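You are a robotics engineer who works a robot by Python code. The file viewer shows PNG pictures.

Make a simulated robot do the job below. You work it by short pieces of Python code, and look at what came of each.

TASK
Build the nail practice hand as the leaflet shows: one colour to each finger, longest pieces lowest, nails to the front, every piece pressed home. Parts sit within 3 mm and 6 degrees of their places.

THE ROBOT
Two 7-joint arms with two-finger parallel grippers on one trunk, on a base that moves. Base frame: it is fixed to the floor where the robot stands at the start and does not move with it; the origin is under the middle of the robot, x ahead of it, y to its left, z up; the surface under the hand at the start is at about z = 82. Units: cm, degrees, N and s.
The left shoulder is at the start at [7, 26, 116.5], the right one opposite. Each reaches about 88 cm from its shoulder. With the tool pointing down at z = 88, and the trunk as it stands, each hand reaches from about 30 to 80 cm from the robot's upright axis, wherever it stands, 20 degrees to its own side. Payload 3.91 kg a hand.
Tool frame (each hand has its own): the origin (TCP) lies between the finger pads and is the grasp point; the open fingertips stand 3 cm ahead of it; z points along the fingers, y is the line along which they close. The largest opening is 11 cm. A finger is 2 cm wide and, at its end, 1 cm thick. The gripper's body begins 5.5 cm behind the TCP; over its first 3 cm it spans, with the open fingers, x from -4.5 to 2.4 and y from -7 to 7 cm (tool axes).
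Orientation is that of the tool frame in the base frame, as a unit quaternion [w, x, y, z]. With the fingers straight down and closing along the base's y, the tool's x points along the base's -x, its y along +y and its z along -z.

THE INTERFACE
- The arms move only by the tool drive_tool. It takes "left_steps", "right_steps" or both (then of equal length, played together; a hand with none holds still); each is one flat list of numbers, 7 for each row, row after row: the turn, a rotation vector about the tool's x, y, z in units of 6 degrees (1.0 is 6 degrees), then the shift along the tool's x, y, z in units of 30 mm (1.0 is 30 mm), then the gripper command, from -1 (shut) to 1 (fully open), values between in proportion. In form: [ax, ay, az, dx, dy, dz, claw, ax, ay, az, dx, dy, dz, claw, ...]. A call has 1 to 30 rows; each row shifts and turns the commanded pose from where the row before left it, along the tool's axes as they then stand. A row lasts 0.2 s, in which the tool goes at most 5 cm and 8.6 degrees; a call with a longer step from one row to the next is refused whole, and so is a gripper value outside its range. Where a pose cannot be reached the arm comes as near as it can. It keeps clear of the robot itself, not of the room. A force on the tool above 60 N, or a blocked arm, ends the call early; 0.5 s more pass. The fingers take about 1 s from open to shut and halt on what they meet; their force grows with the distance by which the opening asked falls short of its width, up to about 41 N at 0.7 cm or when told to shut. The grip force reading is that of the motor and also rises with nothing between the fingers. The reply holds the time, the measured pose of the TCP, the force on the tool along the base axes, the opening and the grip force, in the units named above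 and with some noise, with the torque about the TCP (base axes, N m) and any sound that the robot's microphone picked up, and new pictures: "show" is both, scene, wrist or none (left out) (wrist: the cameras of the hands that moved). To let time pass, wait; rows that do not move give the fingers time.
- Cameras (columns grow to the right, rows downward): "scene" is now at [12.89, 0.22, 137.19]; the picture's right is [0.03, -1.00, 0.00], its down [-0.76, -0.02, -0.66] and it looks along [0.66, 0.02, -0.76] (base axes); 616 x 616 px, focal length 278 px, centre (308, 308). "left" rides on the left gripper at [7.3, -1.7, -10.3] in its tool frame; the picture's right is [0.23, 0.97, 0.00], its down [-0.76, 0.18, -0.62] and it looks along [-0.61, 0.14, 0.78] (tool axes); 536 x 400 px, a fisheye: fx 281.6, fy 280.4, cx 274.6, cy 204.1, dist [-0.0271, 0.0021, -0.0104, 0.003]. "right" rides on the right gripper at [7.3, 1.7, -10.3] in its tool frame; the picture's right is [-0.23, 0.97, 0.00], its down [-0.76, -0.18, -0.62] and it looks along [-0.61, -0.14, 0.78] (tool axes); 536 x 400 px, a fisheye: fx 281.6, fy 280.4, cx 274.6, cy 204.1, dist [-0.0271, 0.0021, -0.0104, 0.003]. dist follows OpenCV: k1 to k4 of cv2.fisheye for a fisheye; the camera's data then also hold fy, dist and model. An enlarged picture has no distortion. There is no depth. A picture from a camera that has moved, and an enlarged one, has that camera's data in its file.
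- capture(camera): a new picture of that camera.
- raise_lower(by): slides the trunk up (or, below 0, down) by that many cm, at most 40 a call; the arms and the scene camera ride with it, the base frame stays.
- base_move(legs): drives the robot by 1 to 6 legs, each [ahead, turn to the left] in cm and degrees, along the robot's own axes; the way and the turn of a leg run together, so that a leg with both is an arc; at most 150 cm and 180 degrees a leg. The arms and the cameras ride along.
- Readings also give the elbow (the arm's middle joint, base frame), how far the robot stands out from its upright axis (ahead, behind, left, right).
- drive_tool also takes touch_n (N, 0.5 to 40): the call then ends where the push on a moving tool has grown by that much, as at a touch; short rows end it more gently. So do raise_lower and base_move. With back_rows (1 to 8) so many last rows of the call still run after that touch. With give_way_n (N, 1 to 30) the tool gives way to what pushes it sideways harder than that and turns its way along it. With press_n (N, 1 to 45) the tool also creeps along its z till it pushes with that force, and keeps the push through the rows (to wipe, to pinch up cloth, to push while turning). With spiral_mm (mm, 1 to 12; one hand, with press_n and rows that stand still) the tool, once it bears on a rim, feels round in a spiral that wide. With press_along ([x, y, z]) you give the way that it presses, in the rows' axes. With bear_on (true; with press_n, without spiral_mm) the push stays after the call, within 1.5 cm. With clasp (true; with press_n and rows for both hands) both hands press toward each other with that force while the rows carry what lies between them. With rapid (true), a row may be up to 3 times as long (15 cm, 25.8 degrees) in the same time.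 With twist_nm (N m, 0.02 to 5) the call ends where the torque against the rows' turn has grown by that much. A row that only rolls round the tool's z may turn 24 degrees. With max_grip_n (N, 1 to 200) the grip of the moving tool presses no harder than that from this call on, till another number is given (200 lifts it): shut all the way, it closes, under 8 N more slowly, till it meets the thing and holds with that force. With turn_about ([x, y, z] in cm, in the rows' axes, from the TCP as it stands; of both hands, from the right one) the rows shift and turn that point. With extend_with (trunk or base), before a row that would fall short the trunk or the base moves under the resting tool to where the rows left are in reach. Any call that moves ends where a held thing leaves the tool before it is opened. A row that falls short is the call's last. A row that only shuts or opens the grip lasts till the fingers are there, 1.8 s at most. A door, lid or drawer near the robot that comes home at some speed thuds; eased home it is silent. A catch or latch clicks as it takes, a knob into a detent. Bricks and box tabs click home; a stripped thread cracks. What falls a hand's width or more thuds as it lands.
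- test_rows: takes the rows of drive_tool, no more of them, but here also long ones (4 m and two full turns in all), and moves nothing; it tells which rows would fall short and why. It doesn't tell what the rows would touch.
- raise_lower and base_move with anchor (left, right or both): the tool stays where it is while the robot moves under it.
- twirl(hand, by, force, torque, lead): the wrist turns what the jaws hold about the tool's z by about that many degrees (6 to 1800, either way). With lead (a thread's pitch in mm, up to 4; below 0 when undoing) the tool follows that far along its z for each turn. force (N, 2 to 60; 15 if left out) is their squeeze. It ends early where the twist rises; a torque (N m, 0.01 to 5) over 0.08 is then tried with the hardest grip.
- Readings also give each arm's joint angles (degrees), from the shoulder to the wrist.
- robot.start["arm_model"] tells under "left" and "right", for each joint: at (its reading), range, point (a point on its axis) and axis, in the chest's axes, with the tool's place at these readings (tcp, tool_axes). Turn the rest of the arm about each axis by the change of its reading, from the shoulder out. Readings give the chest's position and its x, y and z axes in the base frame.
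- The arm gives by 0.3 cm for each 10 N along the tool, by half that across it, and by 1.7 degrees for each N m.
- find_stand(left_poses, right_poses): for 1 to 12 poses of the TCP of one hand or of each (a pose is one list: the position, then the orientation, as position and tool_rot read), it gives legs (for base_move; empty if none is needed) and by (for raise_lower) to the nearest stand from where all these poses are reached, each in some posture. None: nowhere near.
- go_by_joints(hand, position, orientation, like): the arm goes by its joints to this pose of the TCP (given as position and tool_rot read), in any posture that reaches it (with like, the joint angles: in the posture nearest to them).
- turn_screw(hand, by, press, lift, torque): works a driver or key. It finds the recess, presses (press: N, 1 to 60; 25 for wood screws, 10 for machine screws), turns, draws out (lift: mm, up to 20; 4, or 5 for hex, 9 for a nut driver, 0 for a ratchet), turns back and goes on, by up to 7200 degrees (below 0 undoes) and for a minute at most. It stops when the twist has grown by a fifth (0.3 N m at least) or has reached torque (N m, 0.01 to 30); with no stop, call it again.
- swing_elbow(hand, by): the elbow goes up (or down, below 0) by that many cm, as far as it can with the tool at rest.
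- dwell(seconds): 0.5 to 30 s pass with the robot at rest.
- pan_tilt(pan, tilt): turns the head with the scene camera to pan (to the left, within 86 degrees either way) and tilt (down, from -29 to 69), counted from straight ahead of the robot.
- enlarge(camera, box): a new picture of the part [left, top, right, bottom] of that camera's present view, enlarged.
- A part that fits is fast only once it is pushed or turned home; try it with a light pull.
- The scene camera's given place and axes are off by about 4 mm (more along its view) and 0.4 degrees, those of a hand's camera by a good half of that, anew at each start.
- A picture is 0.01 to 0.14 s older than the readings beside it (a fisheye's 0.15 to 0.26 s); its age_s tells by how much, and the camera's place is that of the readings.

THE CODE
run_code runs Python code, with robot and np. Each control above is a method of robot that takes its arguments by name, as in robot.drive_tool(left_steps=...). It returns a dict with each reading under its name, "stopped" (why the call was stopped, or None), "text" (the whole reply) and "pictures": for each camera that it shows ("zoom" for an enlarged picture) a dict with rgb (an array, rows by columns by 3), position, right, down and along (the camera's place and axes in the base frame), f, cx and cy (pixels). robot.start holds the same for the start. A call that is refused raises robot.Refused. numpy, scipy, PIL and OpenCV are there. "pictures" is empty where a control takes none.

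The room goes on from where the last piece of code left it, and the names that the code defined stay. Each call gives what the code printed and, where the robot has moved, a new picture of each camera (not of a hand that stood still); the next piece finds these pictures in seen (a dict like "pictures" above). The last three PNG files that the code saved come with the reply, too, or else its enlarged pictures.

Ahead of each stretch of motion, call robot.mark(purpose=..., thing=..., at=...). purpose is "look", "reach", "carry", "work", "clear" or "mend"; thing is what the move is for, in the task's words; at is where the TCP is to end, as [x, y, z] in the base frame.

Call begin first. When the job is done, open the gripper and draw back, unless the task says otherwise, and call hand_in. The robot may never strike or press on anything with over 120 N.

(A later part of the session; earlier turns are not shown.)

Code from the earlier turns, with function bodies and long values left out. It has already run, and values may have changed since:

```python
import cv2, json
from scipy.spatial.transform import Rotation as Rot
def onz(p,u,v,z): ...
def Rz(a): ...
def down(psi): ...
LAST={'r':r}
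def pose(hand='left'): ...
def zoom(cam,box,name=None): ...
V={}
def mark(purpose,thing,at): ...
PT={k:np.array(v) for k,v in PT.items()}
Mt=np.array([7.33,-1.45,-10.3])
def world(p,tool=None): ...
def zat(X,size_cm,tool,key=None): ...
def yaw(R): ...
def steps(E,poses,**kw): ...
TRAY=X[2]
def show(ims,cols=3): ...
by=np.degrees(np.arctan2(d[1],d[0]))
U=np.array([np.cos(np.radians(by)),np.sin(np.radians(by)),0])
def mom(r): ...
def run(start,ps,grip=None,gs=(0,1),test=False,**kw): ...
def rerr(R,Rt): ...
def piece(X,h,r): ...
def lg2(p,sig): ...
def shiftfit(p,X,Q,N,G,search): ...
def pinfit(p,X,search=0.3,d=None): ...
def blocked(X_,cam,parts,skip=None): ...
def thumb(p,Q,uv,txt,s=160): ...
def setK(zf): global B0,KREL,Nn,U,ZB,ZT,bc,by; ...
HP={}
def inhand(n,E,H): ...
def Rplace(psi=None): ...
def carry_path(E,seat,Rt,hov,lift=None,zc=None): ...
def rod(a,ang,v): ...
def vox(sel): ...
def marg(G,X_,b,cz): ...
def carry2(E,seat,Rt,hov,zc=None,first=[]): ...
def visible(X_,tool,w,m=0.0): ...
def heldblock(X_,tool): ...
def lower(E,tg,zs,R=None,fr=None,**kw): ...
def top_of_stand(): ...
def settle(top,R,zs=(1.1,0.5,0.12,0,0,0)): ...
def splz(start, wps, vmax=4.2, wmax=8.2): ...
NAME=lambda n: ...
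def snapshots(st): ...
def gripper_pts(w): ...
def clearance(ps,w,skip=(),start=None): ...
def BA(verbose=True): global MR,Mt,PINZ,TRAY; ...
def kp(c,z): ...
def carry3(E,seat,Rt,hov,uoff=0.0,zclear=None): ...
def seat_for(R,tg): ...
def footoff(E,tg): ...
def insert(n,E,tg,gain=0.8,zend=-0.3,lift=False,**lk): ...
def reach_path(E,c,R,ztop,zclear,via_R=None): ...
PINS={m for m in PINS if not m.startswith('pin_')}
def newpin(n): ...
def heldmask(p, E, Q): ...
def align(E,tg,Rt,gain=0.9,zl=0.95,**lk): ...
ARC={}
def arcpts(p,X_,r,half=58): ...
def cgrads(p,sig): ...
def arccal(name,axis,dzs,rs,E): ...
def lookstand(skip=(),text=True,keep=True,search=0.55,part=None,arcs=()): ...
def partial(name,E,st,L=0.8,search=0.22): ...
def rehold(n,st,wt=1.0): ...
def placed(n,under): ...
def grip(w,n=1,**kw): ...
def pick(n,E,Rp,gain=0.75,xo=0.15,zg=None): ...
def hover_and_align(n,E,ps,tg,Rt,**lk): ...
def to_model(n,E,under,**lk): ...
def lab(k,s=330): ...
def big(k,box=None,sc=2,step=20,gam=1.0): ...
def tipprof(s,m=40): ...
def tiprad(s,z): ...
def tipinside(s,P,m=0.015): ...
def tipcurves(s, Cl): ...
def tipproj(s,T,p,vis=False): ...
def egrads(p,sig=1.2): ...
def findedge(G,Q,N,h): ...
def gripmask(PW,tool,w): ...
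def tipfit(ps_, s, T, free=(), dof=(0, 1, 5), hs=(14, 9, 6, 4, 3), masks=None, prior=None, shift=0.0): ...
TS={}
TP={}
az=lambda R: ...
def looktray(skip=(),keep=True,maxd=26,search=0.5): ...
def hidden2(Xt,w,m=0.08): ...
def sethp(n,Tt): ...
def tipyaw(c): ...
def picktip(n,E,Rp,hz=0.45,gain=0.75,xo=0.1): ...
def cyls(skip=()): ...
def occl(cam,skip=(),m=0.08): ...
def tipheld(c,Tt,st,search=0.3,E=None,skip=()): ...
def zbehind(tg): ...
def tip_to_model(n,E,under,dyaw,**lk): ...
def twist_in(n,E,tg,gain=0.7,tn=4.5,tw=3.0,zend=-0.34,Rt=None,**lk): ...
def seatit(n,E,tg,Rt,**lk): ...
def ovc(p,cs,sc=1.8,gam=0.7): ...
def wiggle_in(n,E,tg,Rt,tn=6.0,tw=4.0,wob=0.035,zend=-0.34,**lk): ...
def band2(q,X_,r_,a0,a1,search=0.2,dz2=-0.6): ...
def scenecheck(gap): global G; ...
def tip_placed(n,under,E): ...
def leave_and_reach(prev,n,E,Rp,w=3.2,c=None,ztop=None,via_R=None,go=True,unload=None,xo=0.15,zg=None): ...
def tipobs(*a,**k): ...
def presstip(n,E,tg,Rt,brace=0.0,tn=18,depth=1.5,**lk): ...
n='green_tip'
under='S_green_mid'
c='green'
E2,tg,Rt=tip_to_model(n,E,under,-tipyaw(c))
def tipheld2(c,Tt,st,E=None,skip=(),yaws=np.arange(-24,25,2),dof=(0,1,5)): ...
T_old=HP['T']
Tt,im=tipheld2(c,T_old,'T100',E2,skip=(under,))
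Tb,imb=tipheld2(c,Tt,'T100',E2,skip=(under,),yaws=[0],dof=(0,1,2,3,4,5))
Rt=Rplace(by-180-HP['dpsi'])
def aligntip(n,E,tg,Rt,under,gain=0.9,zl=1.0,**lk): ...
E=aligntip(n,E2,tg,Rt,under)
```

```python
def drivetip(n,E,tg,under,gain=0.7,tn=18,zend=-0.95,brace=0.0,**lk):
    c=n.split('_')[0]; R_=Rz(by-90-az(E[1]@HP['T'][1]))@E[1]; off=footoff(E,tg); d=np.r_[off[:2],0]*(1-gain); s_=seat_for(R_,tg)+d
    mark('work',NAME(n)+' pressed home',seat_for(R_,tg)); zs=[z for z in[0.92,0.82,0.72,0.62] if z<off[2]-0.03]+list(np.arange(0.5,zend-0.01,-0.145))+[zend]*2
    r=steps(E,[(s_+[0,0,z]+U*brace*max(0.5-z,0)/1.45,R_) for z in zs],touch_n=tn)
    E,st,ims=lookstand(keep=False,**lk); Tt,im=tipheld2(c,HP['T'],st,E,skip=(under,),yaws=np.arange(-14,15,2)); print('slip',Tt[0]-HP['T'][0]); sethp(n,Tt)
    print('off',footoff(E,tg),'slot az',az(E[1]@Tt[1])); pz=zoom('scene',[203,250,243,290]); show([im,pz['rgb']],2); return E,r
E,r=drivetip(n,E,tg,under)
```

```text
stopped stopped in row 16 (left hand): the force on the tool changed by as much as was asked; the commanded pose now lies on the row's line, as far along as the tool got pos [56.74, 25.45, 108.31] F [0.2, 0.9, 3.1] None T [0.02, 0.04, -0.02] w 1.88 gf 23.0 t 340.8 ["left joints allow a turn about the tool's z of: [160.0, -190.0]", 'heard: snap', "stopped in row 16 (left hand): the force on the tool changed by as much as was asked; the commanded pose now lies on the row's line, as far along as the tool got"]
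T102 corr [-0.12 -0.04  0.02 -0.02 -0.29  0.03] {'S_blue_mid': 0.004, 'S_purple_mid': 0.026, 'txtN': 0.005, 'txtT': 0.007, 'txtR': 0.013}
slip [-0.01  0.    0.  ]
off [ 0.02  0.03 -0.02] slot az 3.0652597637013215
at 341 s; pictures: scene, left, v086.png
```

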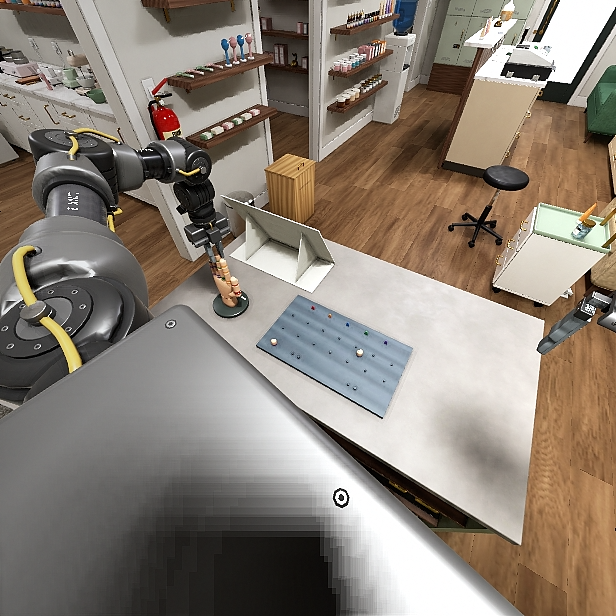

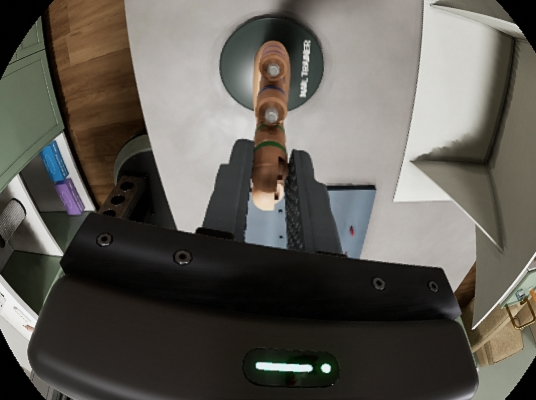

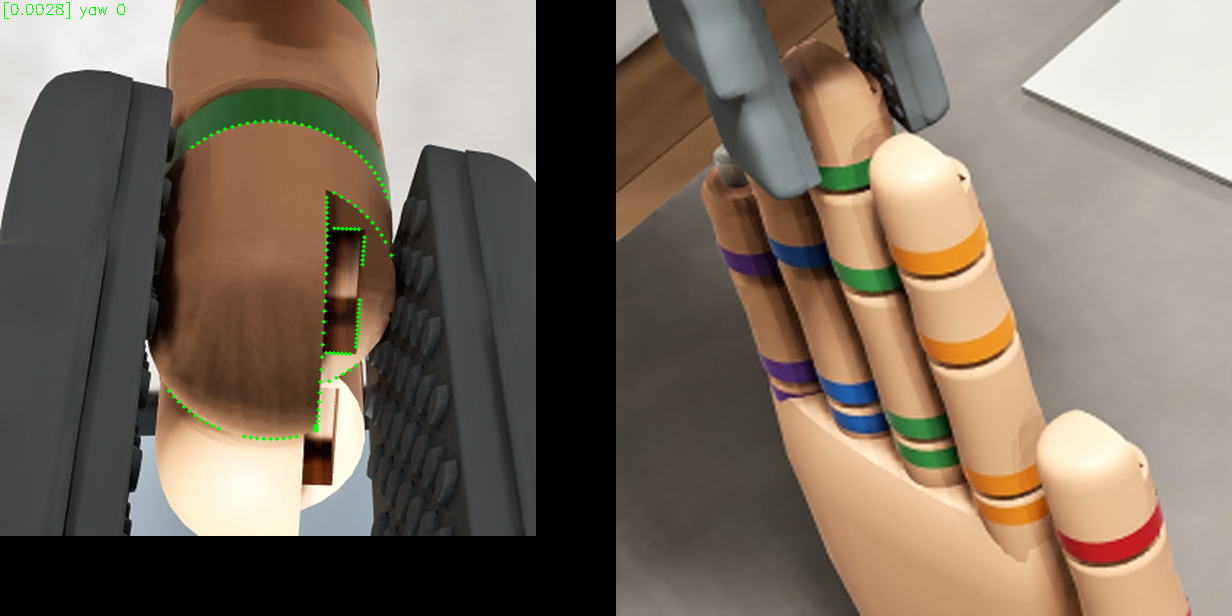

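```python
tip_placed(n,under,E); prev=n; n='blue_tip'; under='S_blue_mid'; c='blue'; Rp=down(by-180+tipyaw(c))
E2=leave_and_reach(prev,n,E,Rp,w=3.0,c=TP[c][0],ztop=TRAY+TS[c]['H']+0.15,via_R=(yaw(Rp)-yaw(E[1])+180)%360-180,unload=(0,0.04,0.12),xo=0.0)
```

```text
clear (0.36, 'green_tip', 1) (0.92, 'blue_tip', 16)
22 every row is in reach
stopped None pos [56.82, 25.33, 108.43] F [0.6, -0.3, 0.2] None T [0.01, -0.02, 0.01] w 3.02 gf 0.0 t 341.7 ["left joints allow a turn about the tool's z of: [160.0, -190.0]"]
n 22 t 346.2 err [ 0.06  0.08 -0.23] [0.   0.   0.15] F [0.0, 0.9, 0.6] w 3.02 q [66.0, 22.0, -102.1, 67.4, -62.0, -12.5, 135.3] cz 142.74 ["left joints allow a turn about the tool's z of: [330.0, -50.0]"]
T103 corr [ 0.08 -0.04  0.1   0.08  0.02 -0.06] n 7 med 0.005 {}
part in tool [ 0.14 -0.06  3.57] [0.08 0.02 0.09]
at 346 s; pictures: scene, left, v087.png
```

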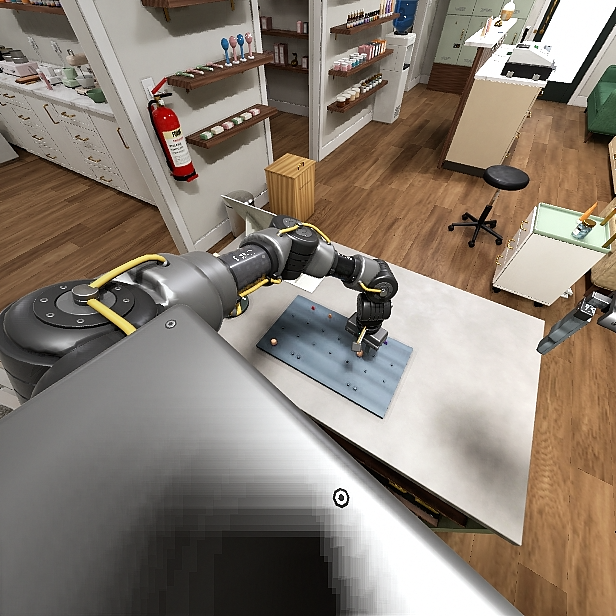

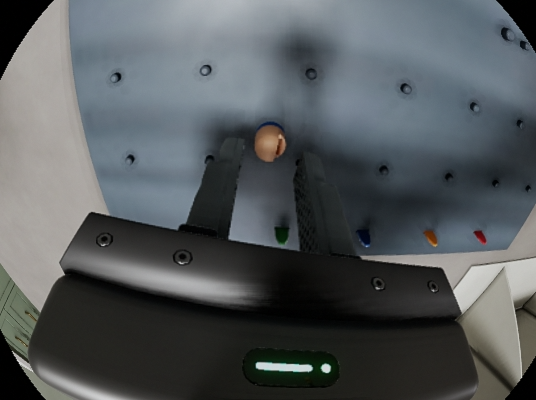

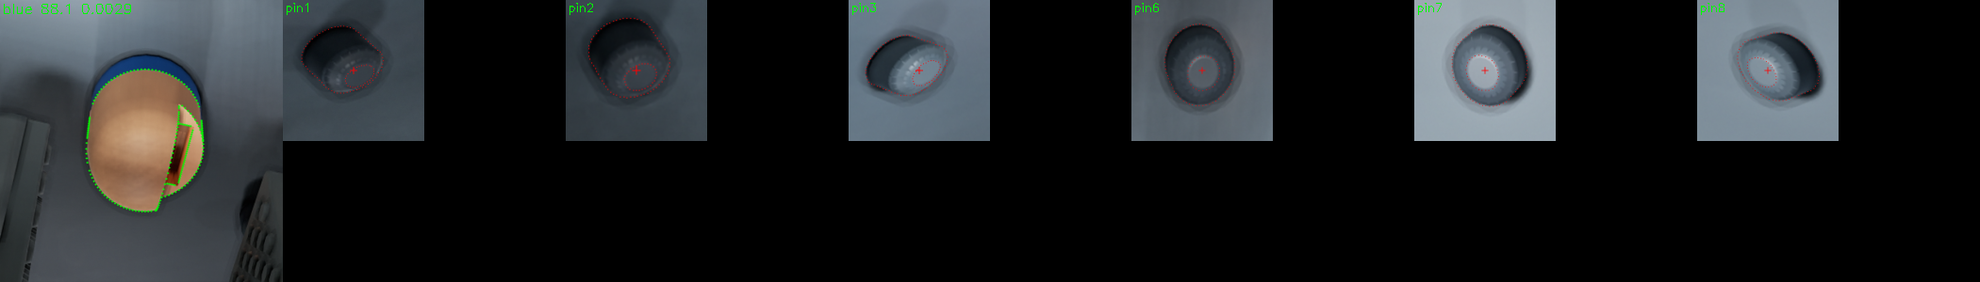

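```python
E=picktip(n,E2,Rp,hz=0.65,xo=0.2); print(HP['foot'])
```

```text
clear (6.1, 'green_nail', 0)
n 5 t 347.4 err [-0.15  0.06 -0.09] [0.   0.11 0.15] F [-0.7, 0.4, 0.5] w 3.02 q [63.4, 20.6, -102.7, 63.2, -59.2, -12.3, 132.5] cz 142.74 ["left joints allow a turn about the tool's z of: [330.0, -240.0]"]
grip None w 1.78 gf 8.3 F [0.4, 0.4, -0.7] []
T104 corr [ 0.05  0.07  0.07  0.08 -0.03 -0.11] n 6 med 0.004 {}
was [-0.23 -0.09  3.6 ] held [-0.24 -0.01  3.6 ] ax [-0.01  0.    1.  ] dpsi 0.45972365483345357 [-0.25  0.55  0.04]
[-0.24 -0.01  3.6 ]
at 349 s; pictures: scene, left, v088.png
```

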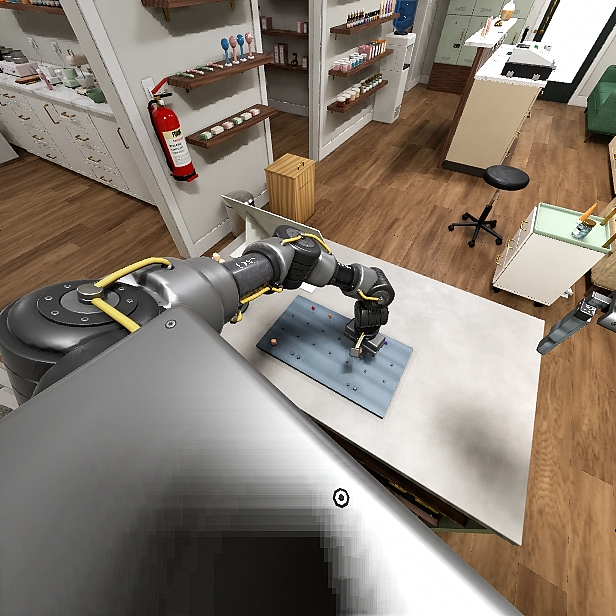

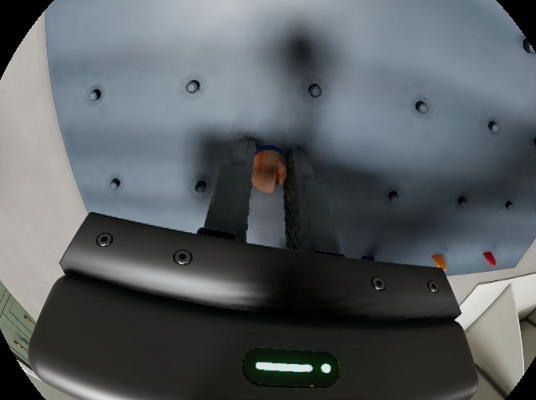

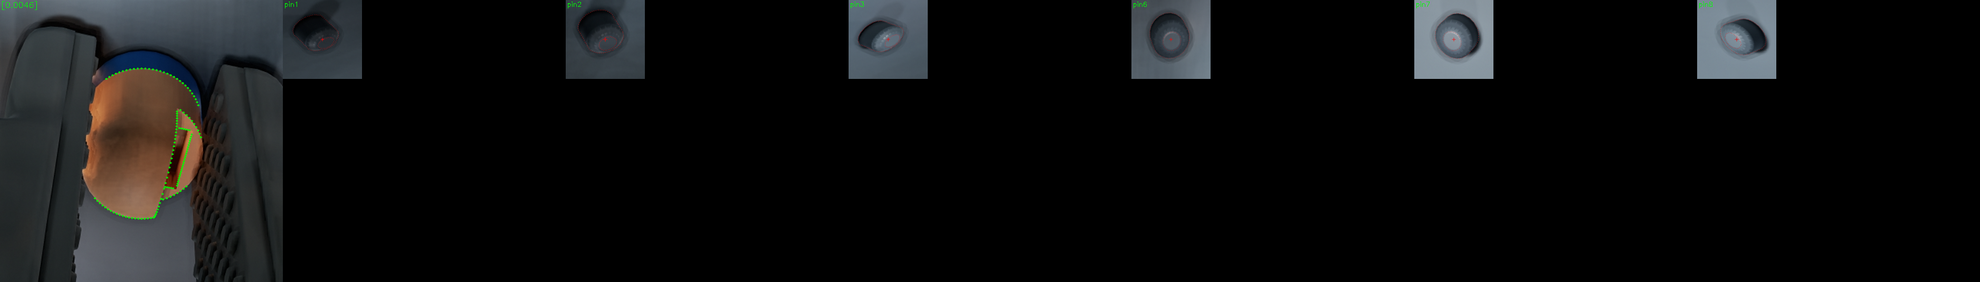

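```python
def tip_to_model(n,E,under,dyaw,uoff=0.35,**lk):
    c=n.split('_')[0]; HP['dyaw']=dyaw; Rt=Rplace(by-180-HP['dpsi']); tg=PT[under]; ps=carry3(E,seat_for(Rt,tg),Rt,1.7,uoff,zbehind(tg)); w=LAST['r']['left_gripper_width']
    cl=clearance(ps,w,start=E); print('clear',cl,clearance(ps[3:],w))
    if not run(E,ps,test=True) or cl[0]<0.15: return None,tg,Rt
    mark('carry',NAME(n),seat_for(Rt,tg)); r=run(E,ps,max_grip_n=20)
    if r['stopped'] or 'out of reach' in r['text']: return None,tg,Rt
    E,st,ims=lookstand(part=under,**lk); Tt,im=tipheld2(c,HP['T'],st,E,skip=(under,)); print('slip',Tt[0]-HP['T'][0]); sethp(n,Tt); Rt=Rplace(by-180-HP['dpsi'])
    print('off',footoff(E,tg),rerr(E[1],Rt),'slot az',az(E[1]@Tt[1])); show([cv2.resize(im,(400,400))]+ims,7); return E,tg,Rt
E2,tg,Rt=tip_to_model(n,E,under,-tipyaw(c))
```

```text
clear (0.73, 'green_tip', 23) (0.73, 'green_tip', 19)
24 every row is in reach
n 24 t 354.1 err [-0.1  -0.04  0.16] [ 0.11 -0.34  0.04] F [0.2, 0.3, 0.4] w 1.76 q [95.6, 76.0, -117.0, 63.1, -70.9, 10.2, -5.6] cz 142.98 ["left joints allow a turn about the tool's z of: [170.0, -180.0]"]
T105 corr [ 0.   -0.02  0.02  0.06 -0.1   0.01] {'S_purple_mid': 0.007, 'txtN': 0.003, 'txtT': 0.002, 'txtR': 0.005}
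slip [ 0.01 -0.    0.  ]
off [-0.09  0.3   1.88] [ 0.17 -0.43  0.04] slot az 3.367449328649348
at 354 s; pictures: scene, left, v089.png
```

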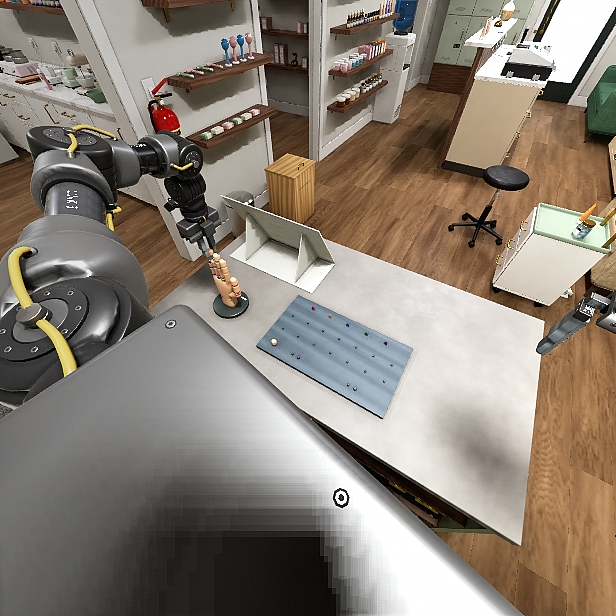

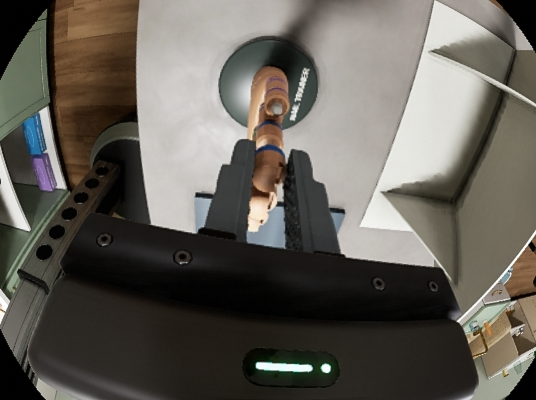

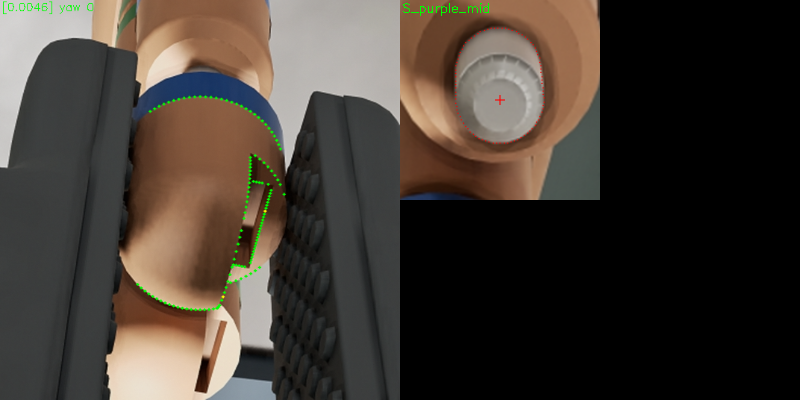

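```python
E=aligntip(n,E2,tg,Rt,under)
zf=PT['S_purple_prox'][2]-0.70
im=arccal('A_purple3',np.r_[PT['S_purple_mid'][:2],zf],np.arange(0.64,0.76,0.01),np.arange(0.85,0.91,0.01),E)
p=world(zat(PT['A_purple2'],3.6,E),E); Q,N=arcpts(p,PT['A_purple2'],ARC['A_purple2']); uv_,s,Q=shiftfit(p,PT['A_purple2'],Q,N,cgrads(p,1.6),0.1); print(onz(p,uv_[0]+.5,uv_[1]+.5,PT['A_purple2'][2])-PT['A_purple2'])
show([im,thumb(p,Q,Q.mean(0),'A2',250)],2)
```

```text
stopped None pos [56.57, 27.85, 108.51] F [0.0, -0.1, 0.0] [-0.29, -0.27, 0.02] T [-0.01, 0.04, -0.02] w 1.75 gf 24.1 t 355.4 ["left joints allow a turn about the tool's z of: [170.0, -180.0]"]
T106 corr [-0.1  -0.08  0.03  0.08 -0.09  0.03] {'S_purple_mid': 0.014, 'txtN': 0.003, 'txtT': 0.003, 'txtR': 0.005}
slip [-0.  0.  0.]
off [-0.   -0.07  1.11] [-0.15  0.05 -0.43] slot az 2.939673025547435
arc A_purple3 0.64 0.89 0.57 [0.02 0.01 0.  ]
[-0.    0.03  0.  ]
at 355 s; pictures: scene, left, v090.png, v091.png
```

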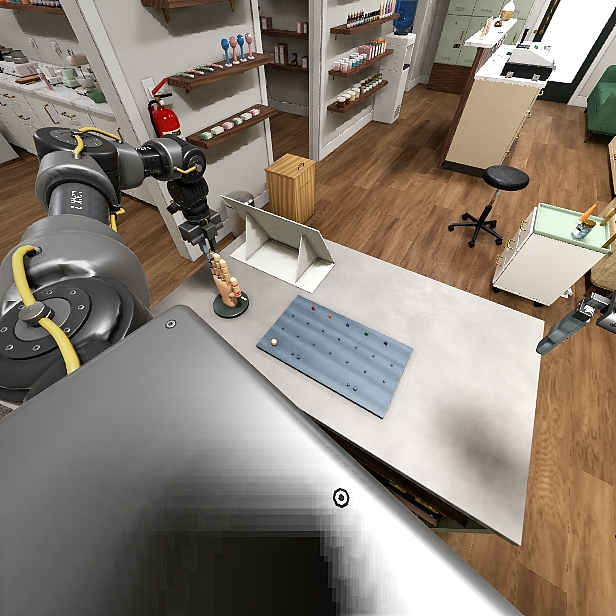

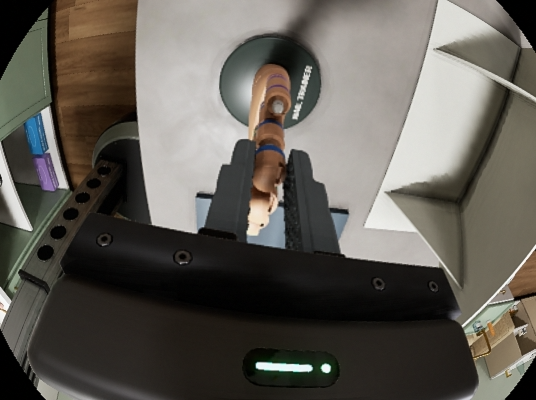

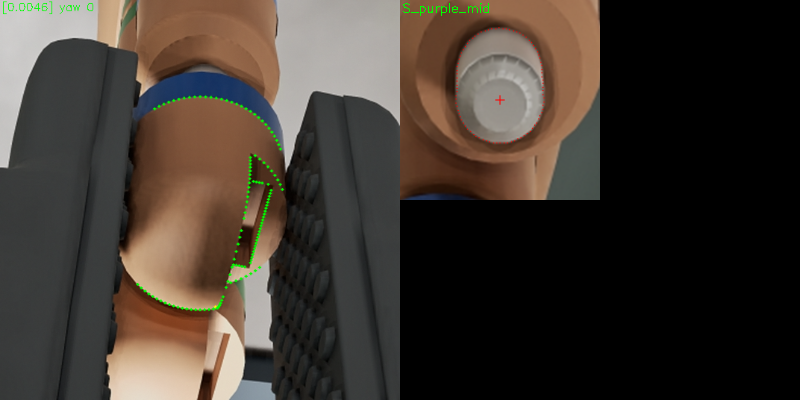

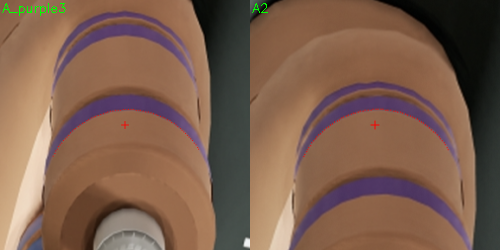

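```python
E,r=drivetip(n,E,tg,under)
```

```text
stopped stopped in row 16 (left hand): the force on the tool changed by as much as was asked; the commanded pose now lies on the row's line, as far along as the tool got pos [56.47, 27.98, 107.34] F [-0.8, -0.4, 3.0] None T [0.01, 0.02, -0.01] w 1.75 gf 24.7 t 359.1 ["left joints allow a turn about the tool's z of: [170.0, -180.0]", 'heard: snap', "stopped in row 16 (left hand): the force on the tool changed by as much as was asked; the commanded pose now lies on the row's line, as far along as the tool got"]
T107 corr [ 0.03 -0.07  0.06  0.15 -0.29  0.09] {'S_purple_mid': 0.068, 'txtN': 0.008, 'txtT': 0.006, 'txtR': 0.003}
slip [-0.  0.  0.]
off [ 0.05  0.08 -0.03] slot az 3.3759113628135387
at 359 s; pictures: scene, left, v092.png
```

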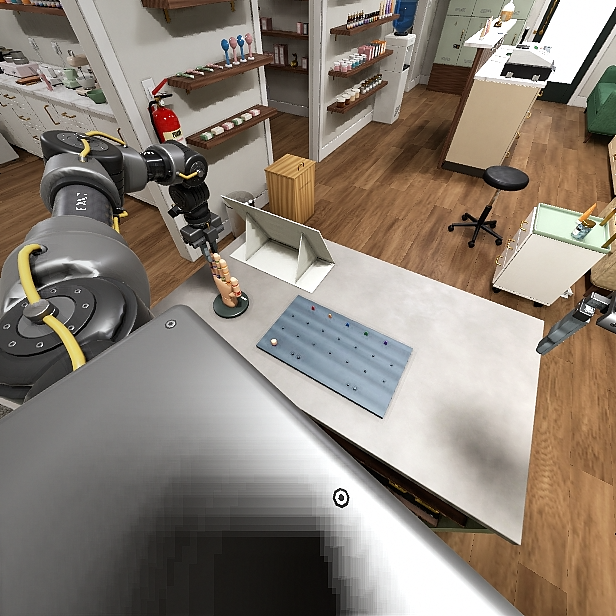

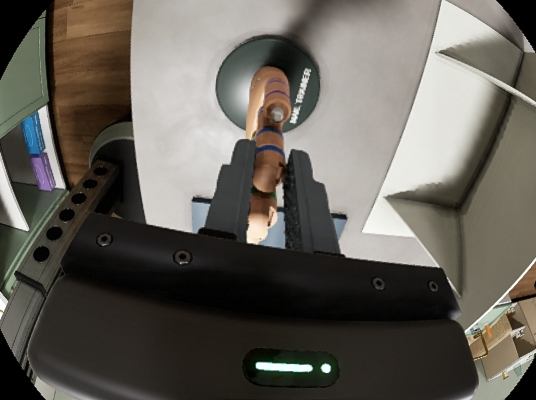

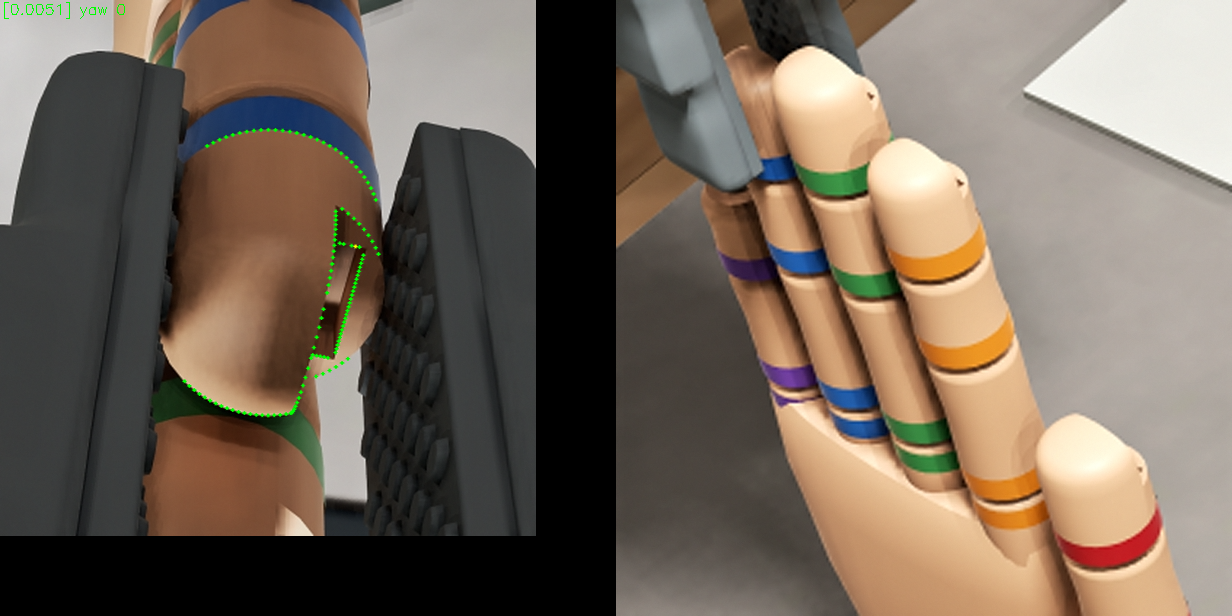

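```python
tip_placed(n,under,E); prev=n; n='purple_tip'; under='S_purple_mid'; c='purple'; Rp=down(by-180+tipyaw(c))
E2=leave_and_reach(prev,n,E,Rp,w=2.9,c=TP[c][0],ztop=TRAY+TS[c]['H']+0.15,via_R=(yaw(Rp)-yaw(E[1])+180)%360-180,unload=(-0.04,-0.02,0.12),xo=0.15)
```

```text
clear (0.33, 'green_tip', 1) (0.95, 'purple_tip', 13)
17 every row is in reach
stopped None pos [56.61, 28.11, 107.21] F [-0.6, 0.1, 0.0] None T [0.0, 0.0, 0.02] w 2.84 gf 0.1 t 359.8 ["left joints allow a turn about the tool's z of: [170.0, -180.0]"]
n 17 t 363.3 err [0.12 0.02 0.03] [-0.2   0.62 -0.15] F [0.2, 0.1, 0.0] w 2.84 q [67.2, 59.5, -117.1, 95.0, -44.2, -14.5, 70.8] cz 142.78 ["left joints allow a turn about the tool's z of: [250.0, -110.0]"]
T108 corr [-0.13  0.11  0.08  0.05 -0.08  0.05] n 2 med 0.014 {}
part in tool [-0.28 -0.03  3.81] [-0.15  0.54 -0.1 ]
at 363 s; pictures: scene, left, v093.png
```

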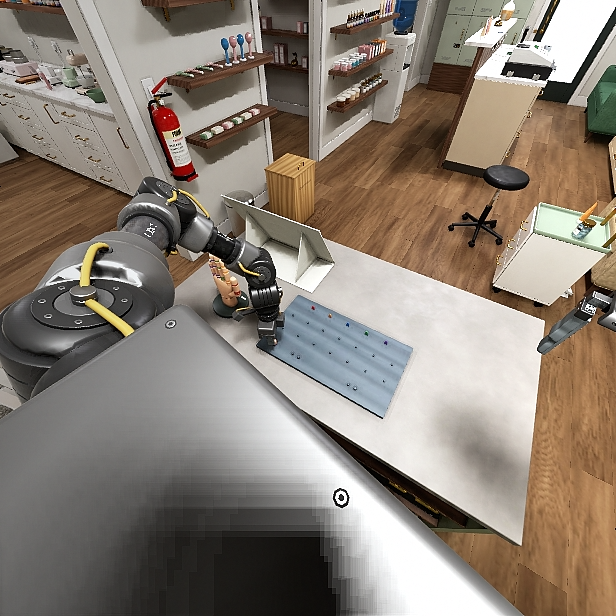

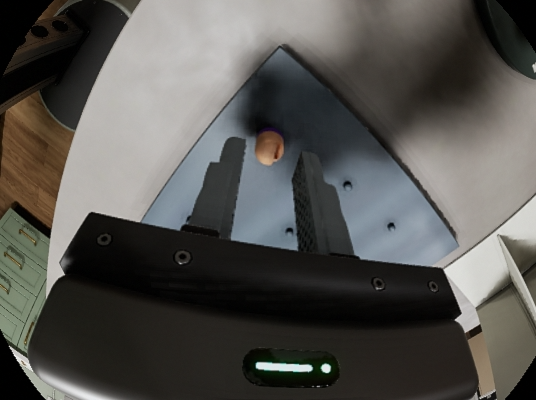

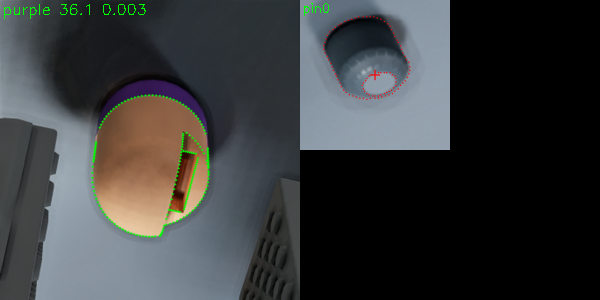

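```python
PINS|={'pin_orange_prox'}
E=picktip(n,E2,Rp,hz=0.5,xo=0.15); print(HP['foot'])
```

```text
clear (10.84, 'red_tip', 0)
n 5 t 364.7 err [ 0.02 -0.11 -0.  ] [-0.   -0.26  0.1 ] F [0.1, 0.0, 0.0] w 2.84 q [63.2, 57.3, -116.8, 90.9, -40.0, -14.9, 69.4] cz 142.78 ["left joints allow a turn about the tool's z of: [250.0, -110.0]"]
grip None w 1.69 gf 6.1 F [-0.6, 0.5, 1.5] []
T109 corr [ 0.   -0.02 -0.02 -0.01  0.05  0.09] n 2 med 0.021 {}
was [-0.08  0.05  3.55] held [-0.12  0.01  3.55] ax [ 0. -0.  1.] dpsi 0.11601328276316297 [-0.06 -0.31  0.19]
[-0.12  0.    3.55]
at 367 s; pictures: scene, left, v094.png
```

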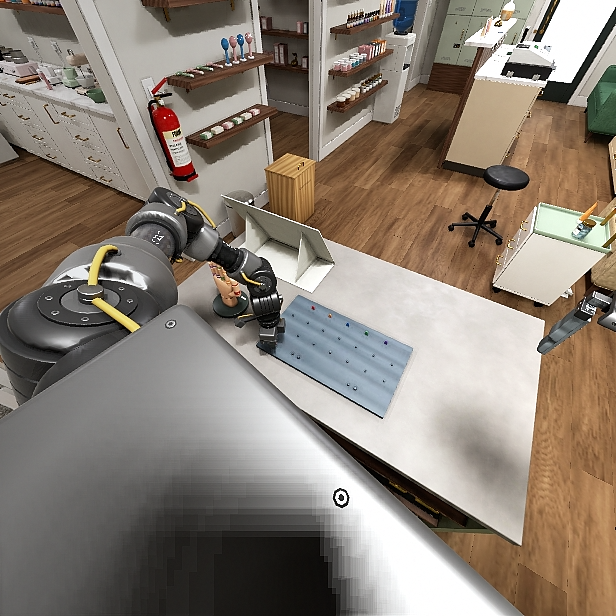

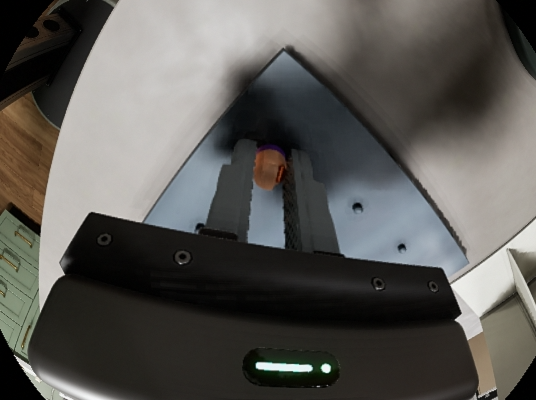

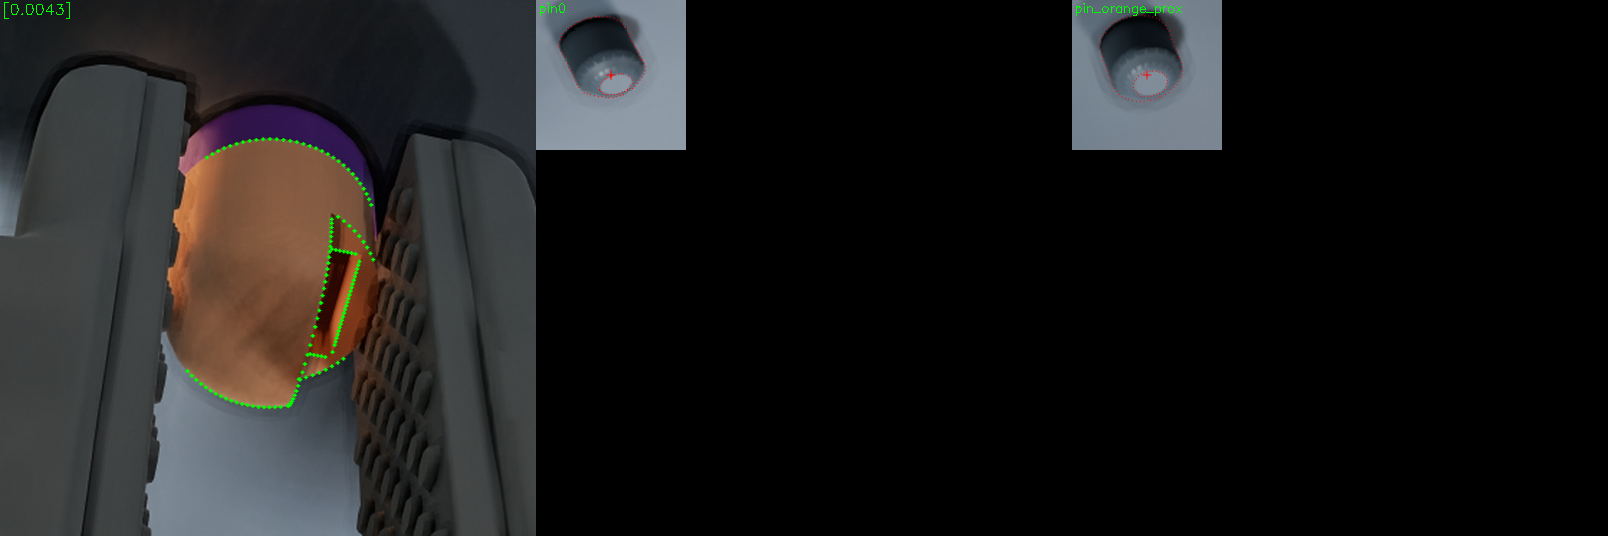

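```python
E2,tg,Rt=tip_to_model(n,E,under,-tipyaw(c),arcs=('A_purple2','A_purple3'))
```

```text
clear (0.67, 'blue_tip', 14) (0.67, 'blue_tip', 10)
21 every row is in reach
n 21 t 370.8 err [ 0.18  0.19 -0.06] [ 0.06  0.17 -0.14] F [0.0, -0.1, -0.2] w 1.68 q [86.7, 72.2, -113.9, 51.4, -67.7, 15.8, -11.5] cz 143.29 ["left joints allow a turn about the tool's z of: [170.0, -190.0]"]
T110 corr [-0.01 -0.22  0.09 -0.04 -0.18  0.02] {'txtN': 0.005, 'txtT': 0.004, 'txtR': 0.011, 'A_purple2': 0.036, 'A_purple3': 0.013}
slip [ 0.01 -0.    0.  ]
off [0.15 0.32 1.73] [ 0.03 -0.01 -0.08] slot az 3.2511374355459344
at 371 s; pictures: scene, left, v095.png
```

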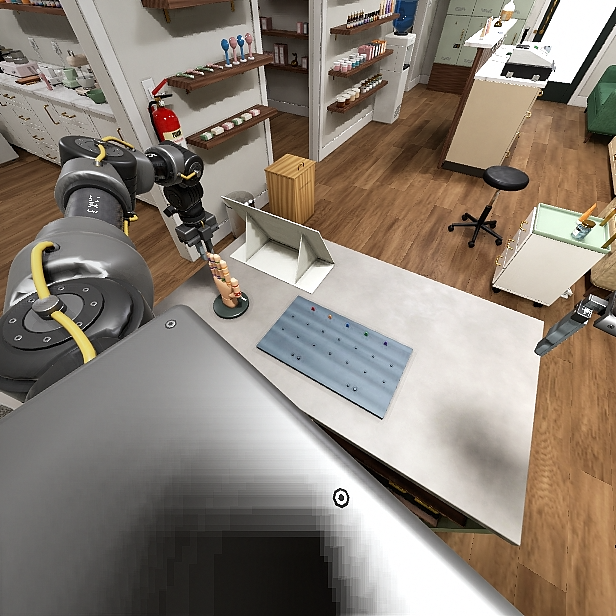

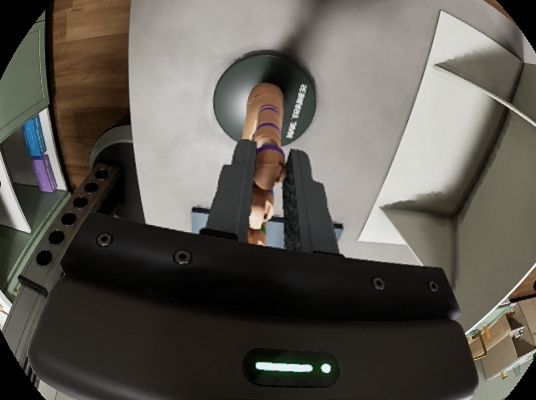

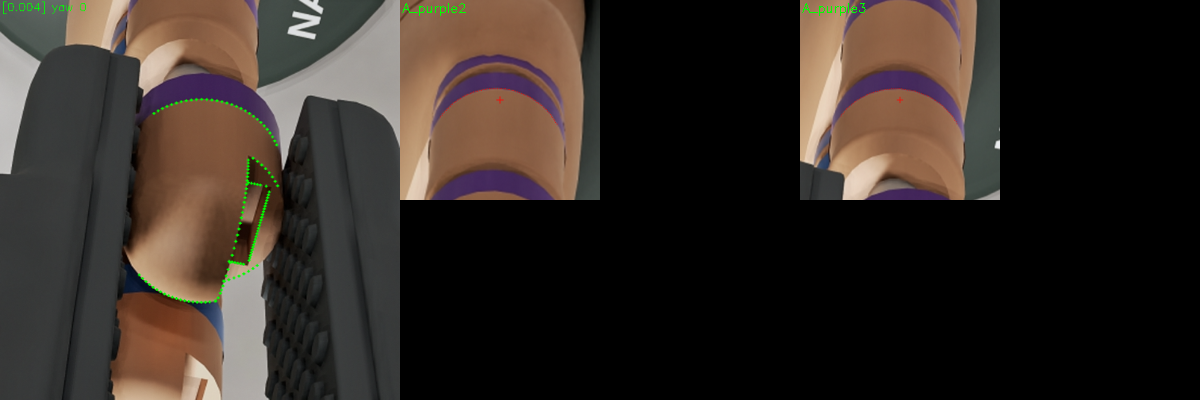

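```python
E=aligntip(n,E2,tg,Rt,under,arcs=('A_purple3',))
```

```text
stopped None pos [56.35, 30.1, 106.29] F [0.8, 0.2, 0.0] [-0.24, -0.04, -0.07] T [-0.02, 0.0, 0.01] w 1.67 gf 23.8 t 372.1 ["left joints allow a turn about the tool's z of: [170.0, -190.0]"]
T111 corr [-0.02 -0.03  0.03 -0.03 -0.17  0.  ] {'txtN': 0.003, 'txtT': 0.004, 'txtR': 0.007, 'A_purple3': 0.011}
slip [ 0. -0.  0.]
off [-0.    0.11  0.98] [ 0.03 -0.   -0.1 ] slot az 3.1966676793454085
at 372 s; pictures: scene, left, v096.png
```

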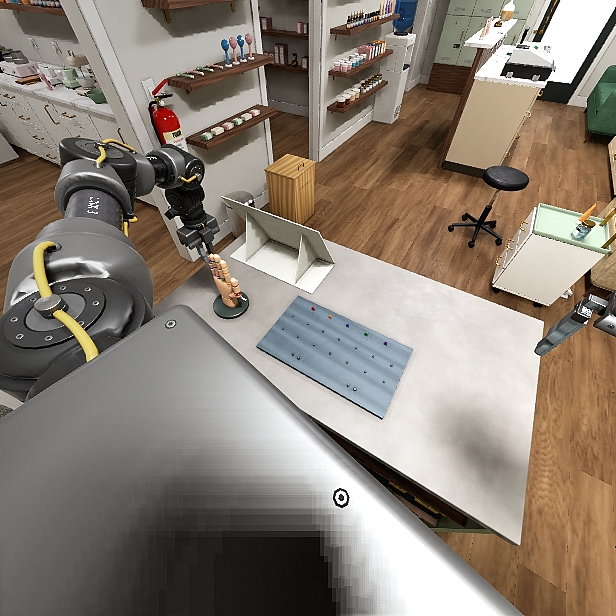

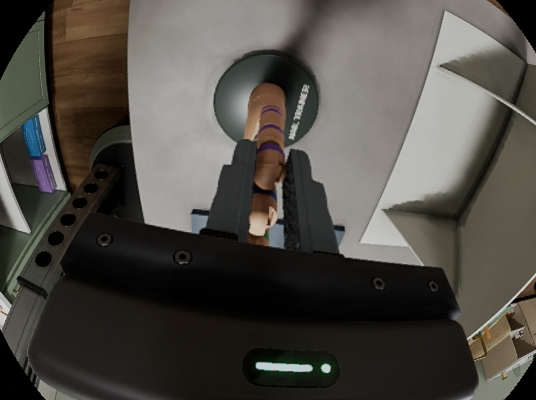

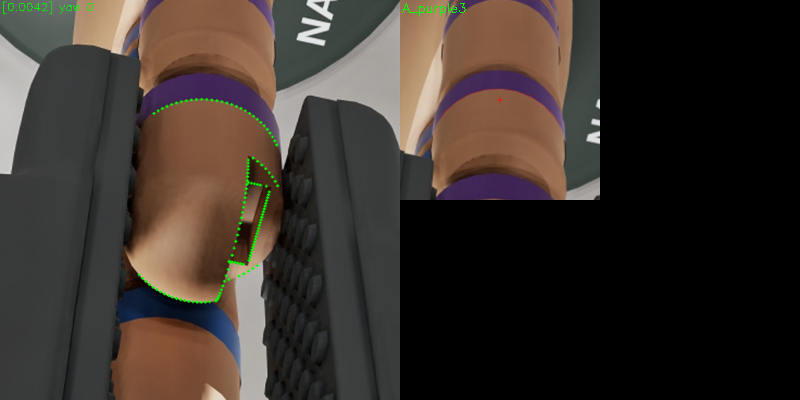

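```python
E,r=drivetip(n,E,tg,under,gain=0.85,brace=-0.08,arcs=('A_purple3',))
```

```text
stopped stopped in row 15 (left hand): the force on the tool changed by as much as was asked; the commanded pose now lies on the row's line, as far along as the tool got pos [56.35, 29.99, 105.3] F [0.1, -0.2, 0.7] None T [-0.01, -0.05, 0.0] w 1.67 gf 24.1 t 375.6 ["left joints allow a turn about the tool's z of: [170.0, -190.0]", 'heard: snap', "stopped in row 15 (left hand): the force on the tool changed by as much as was asked; the commanded pose now lies on the row's line, as far along as the tool got"]
T112 corr [ 0.01 -0.02 -0.    0.    0.01  0.01] {'txtN': 0.003, 'txtT': 0.0, 'txtR': 0.004, 'A_purple3': 0.002}
slip [-0. -0.  0.]
off [ 0.03  0.02 -0.05] slot az 3.332234427629041
at 376 s; pictures: scene, left, v097.png
```

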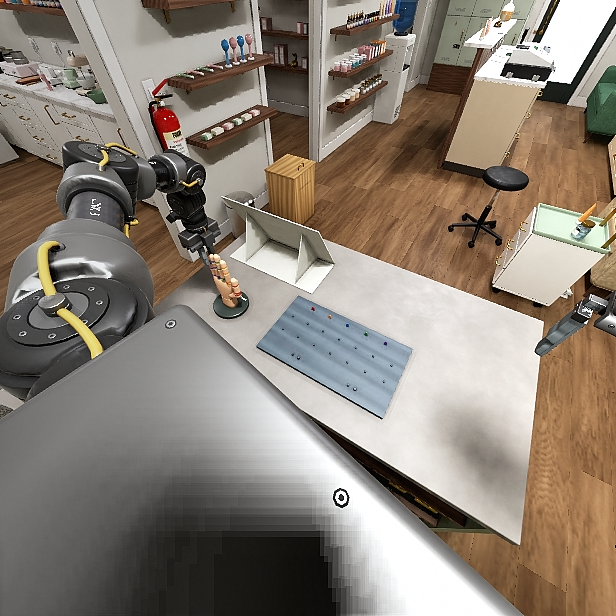

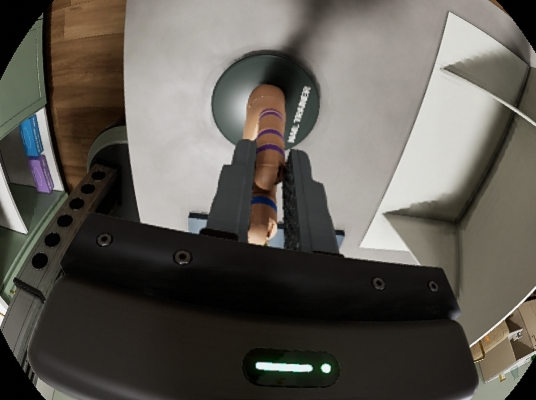

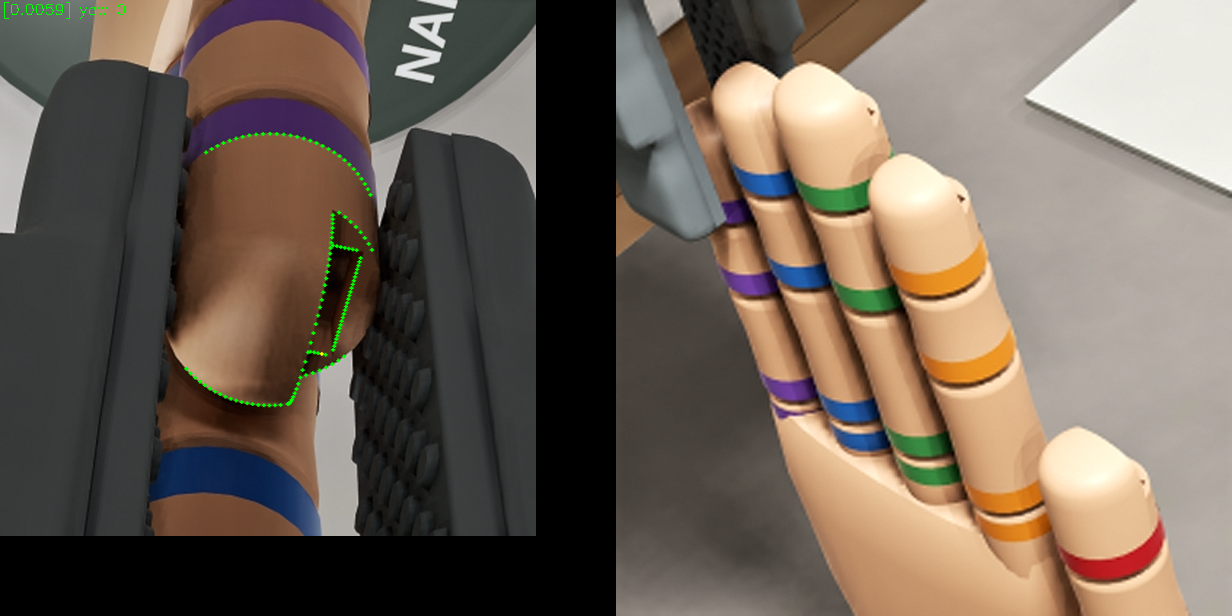

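```python
tip_placed(n,under,E); prev=n; Elast=E
nk={c:[k for k in V if k.endswith(c+'_nail')] for c in ['red','orange','green','blue','purple']}; print(nk)
def lab2(k,s=330,b=110,gam=0.75):
    im=V[k]['rgb']; im=(255*(im[b:-b,b:-b]/255.)**gam).astype(np.uint8); im=cv2.resize(im,(s,s),interpolation=cv2.INTER_CUBIC).copy(); cv2.putText(im,k,(2,14),0,0.5,(0,255,0),1); return im
show([lab2(k) for c in nk for k in nk[c]],6); print([k for k in V if 'leaf' in k.lower() or k.startswith('L')])
```

```text
{'red': ['T29_red_nail', 'T76_red_nail', 'T98_red_nail', 'T99_red_nail'], 'orange': ['T43_orange_nail', 'T44_orange_nail', 'T50_orange_nail', 'T51_orange_nail', 'T76_orange_nail', 'T77_orange_nail'], 'green': ['T44_green_nail', 'T62_green_nail', 'T76_green_nail', 'T103_green_nail'], 'blue': ['T43_blue_nail', 'T44_blue_nail', 'T50_blue_nail', 'T51_blue_nail', 'T61_blue_nail', 'T98_blue_nail', 'T99_blue_nail'], 'purple': ['T37_purple_nail', 'T38_purple_nail']}
[]
at 376 s; pictures: v098.png
```

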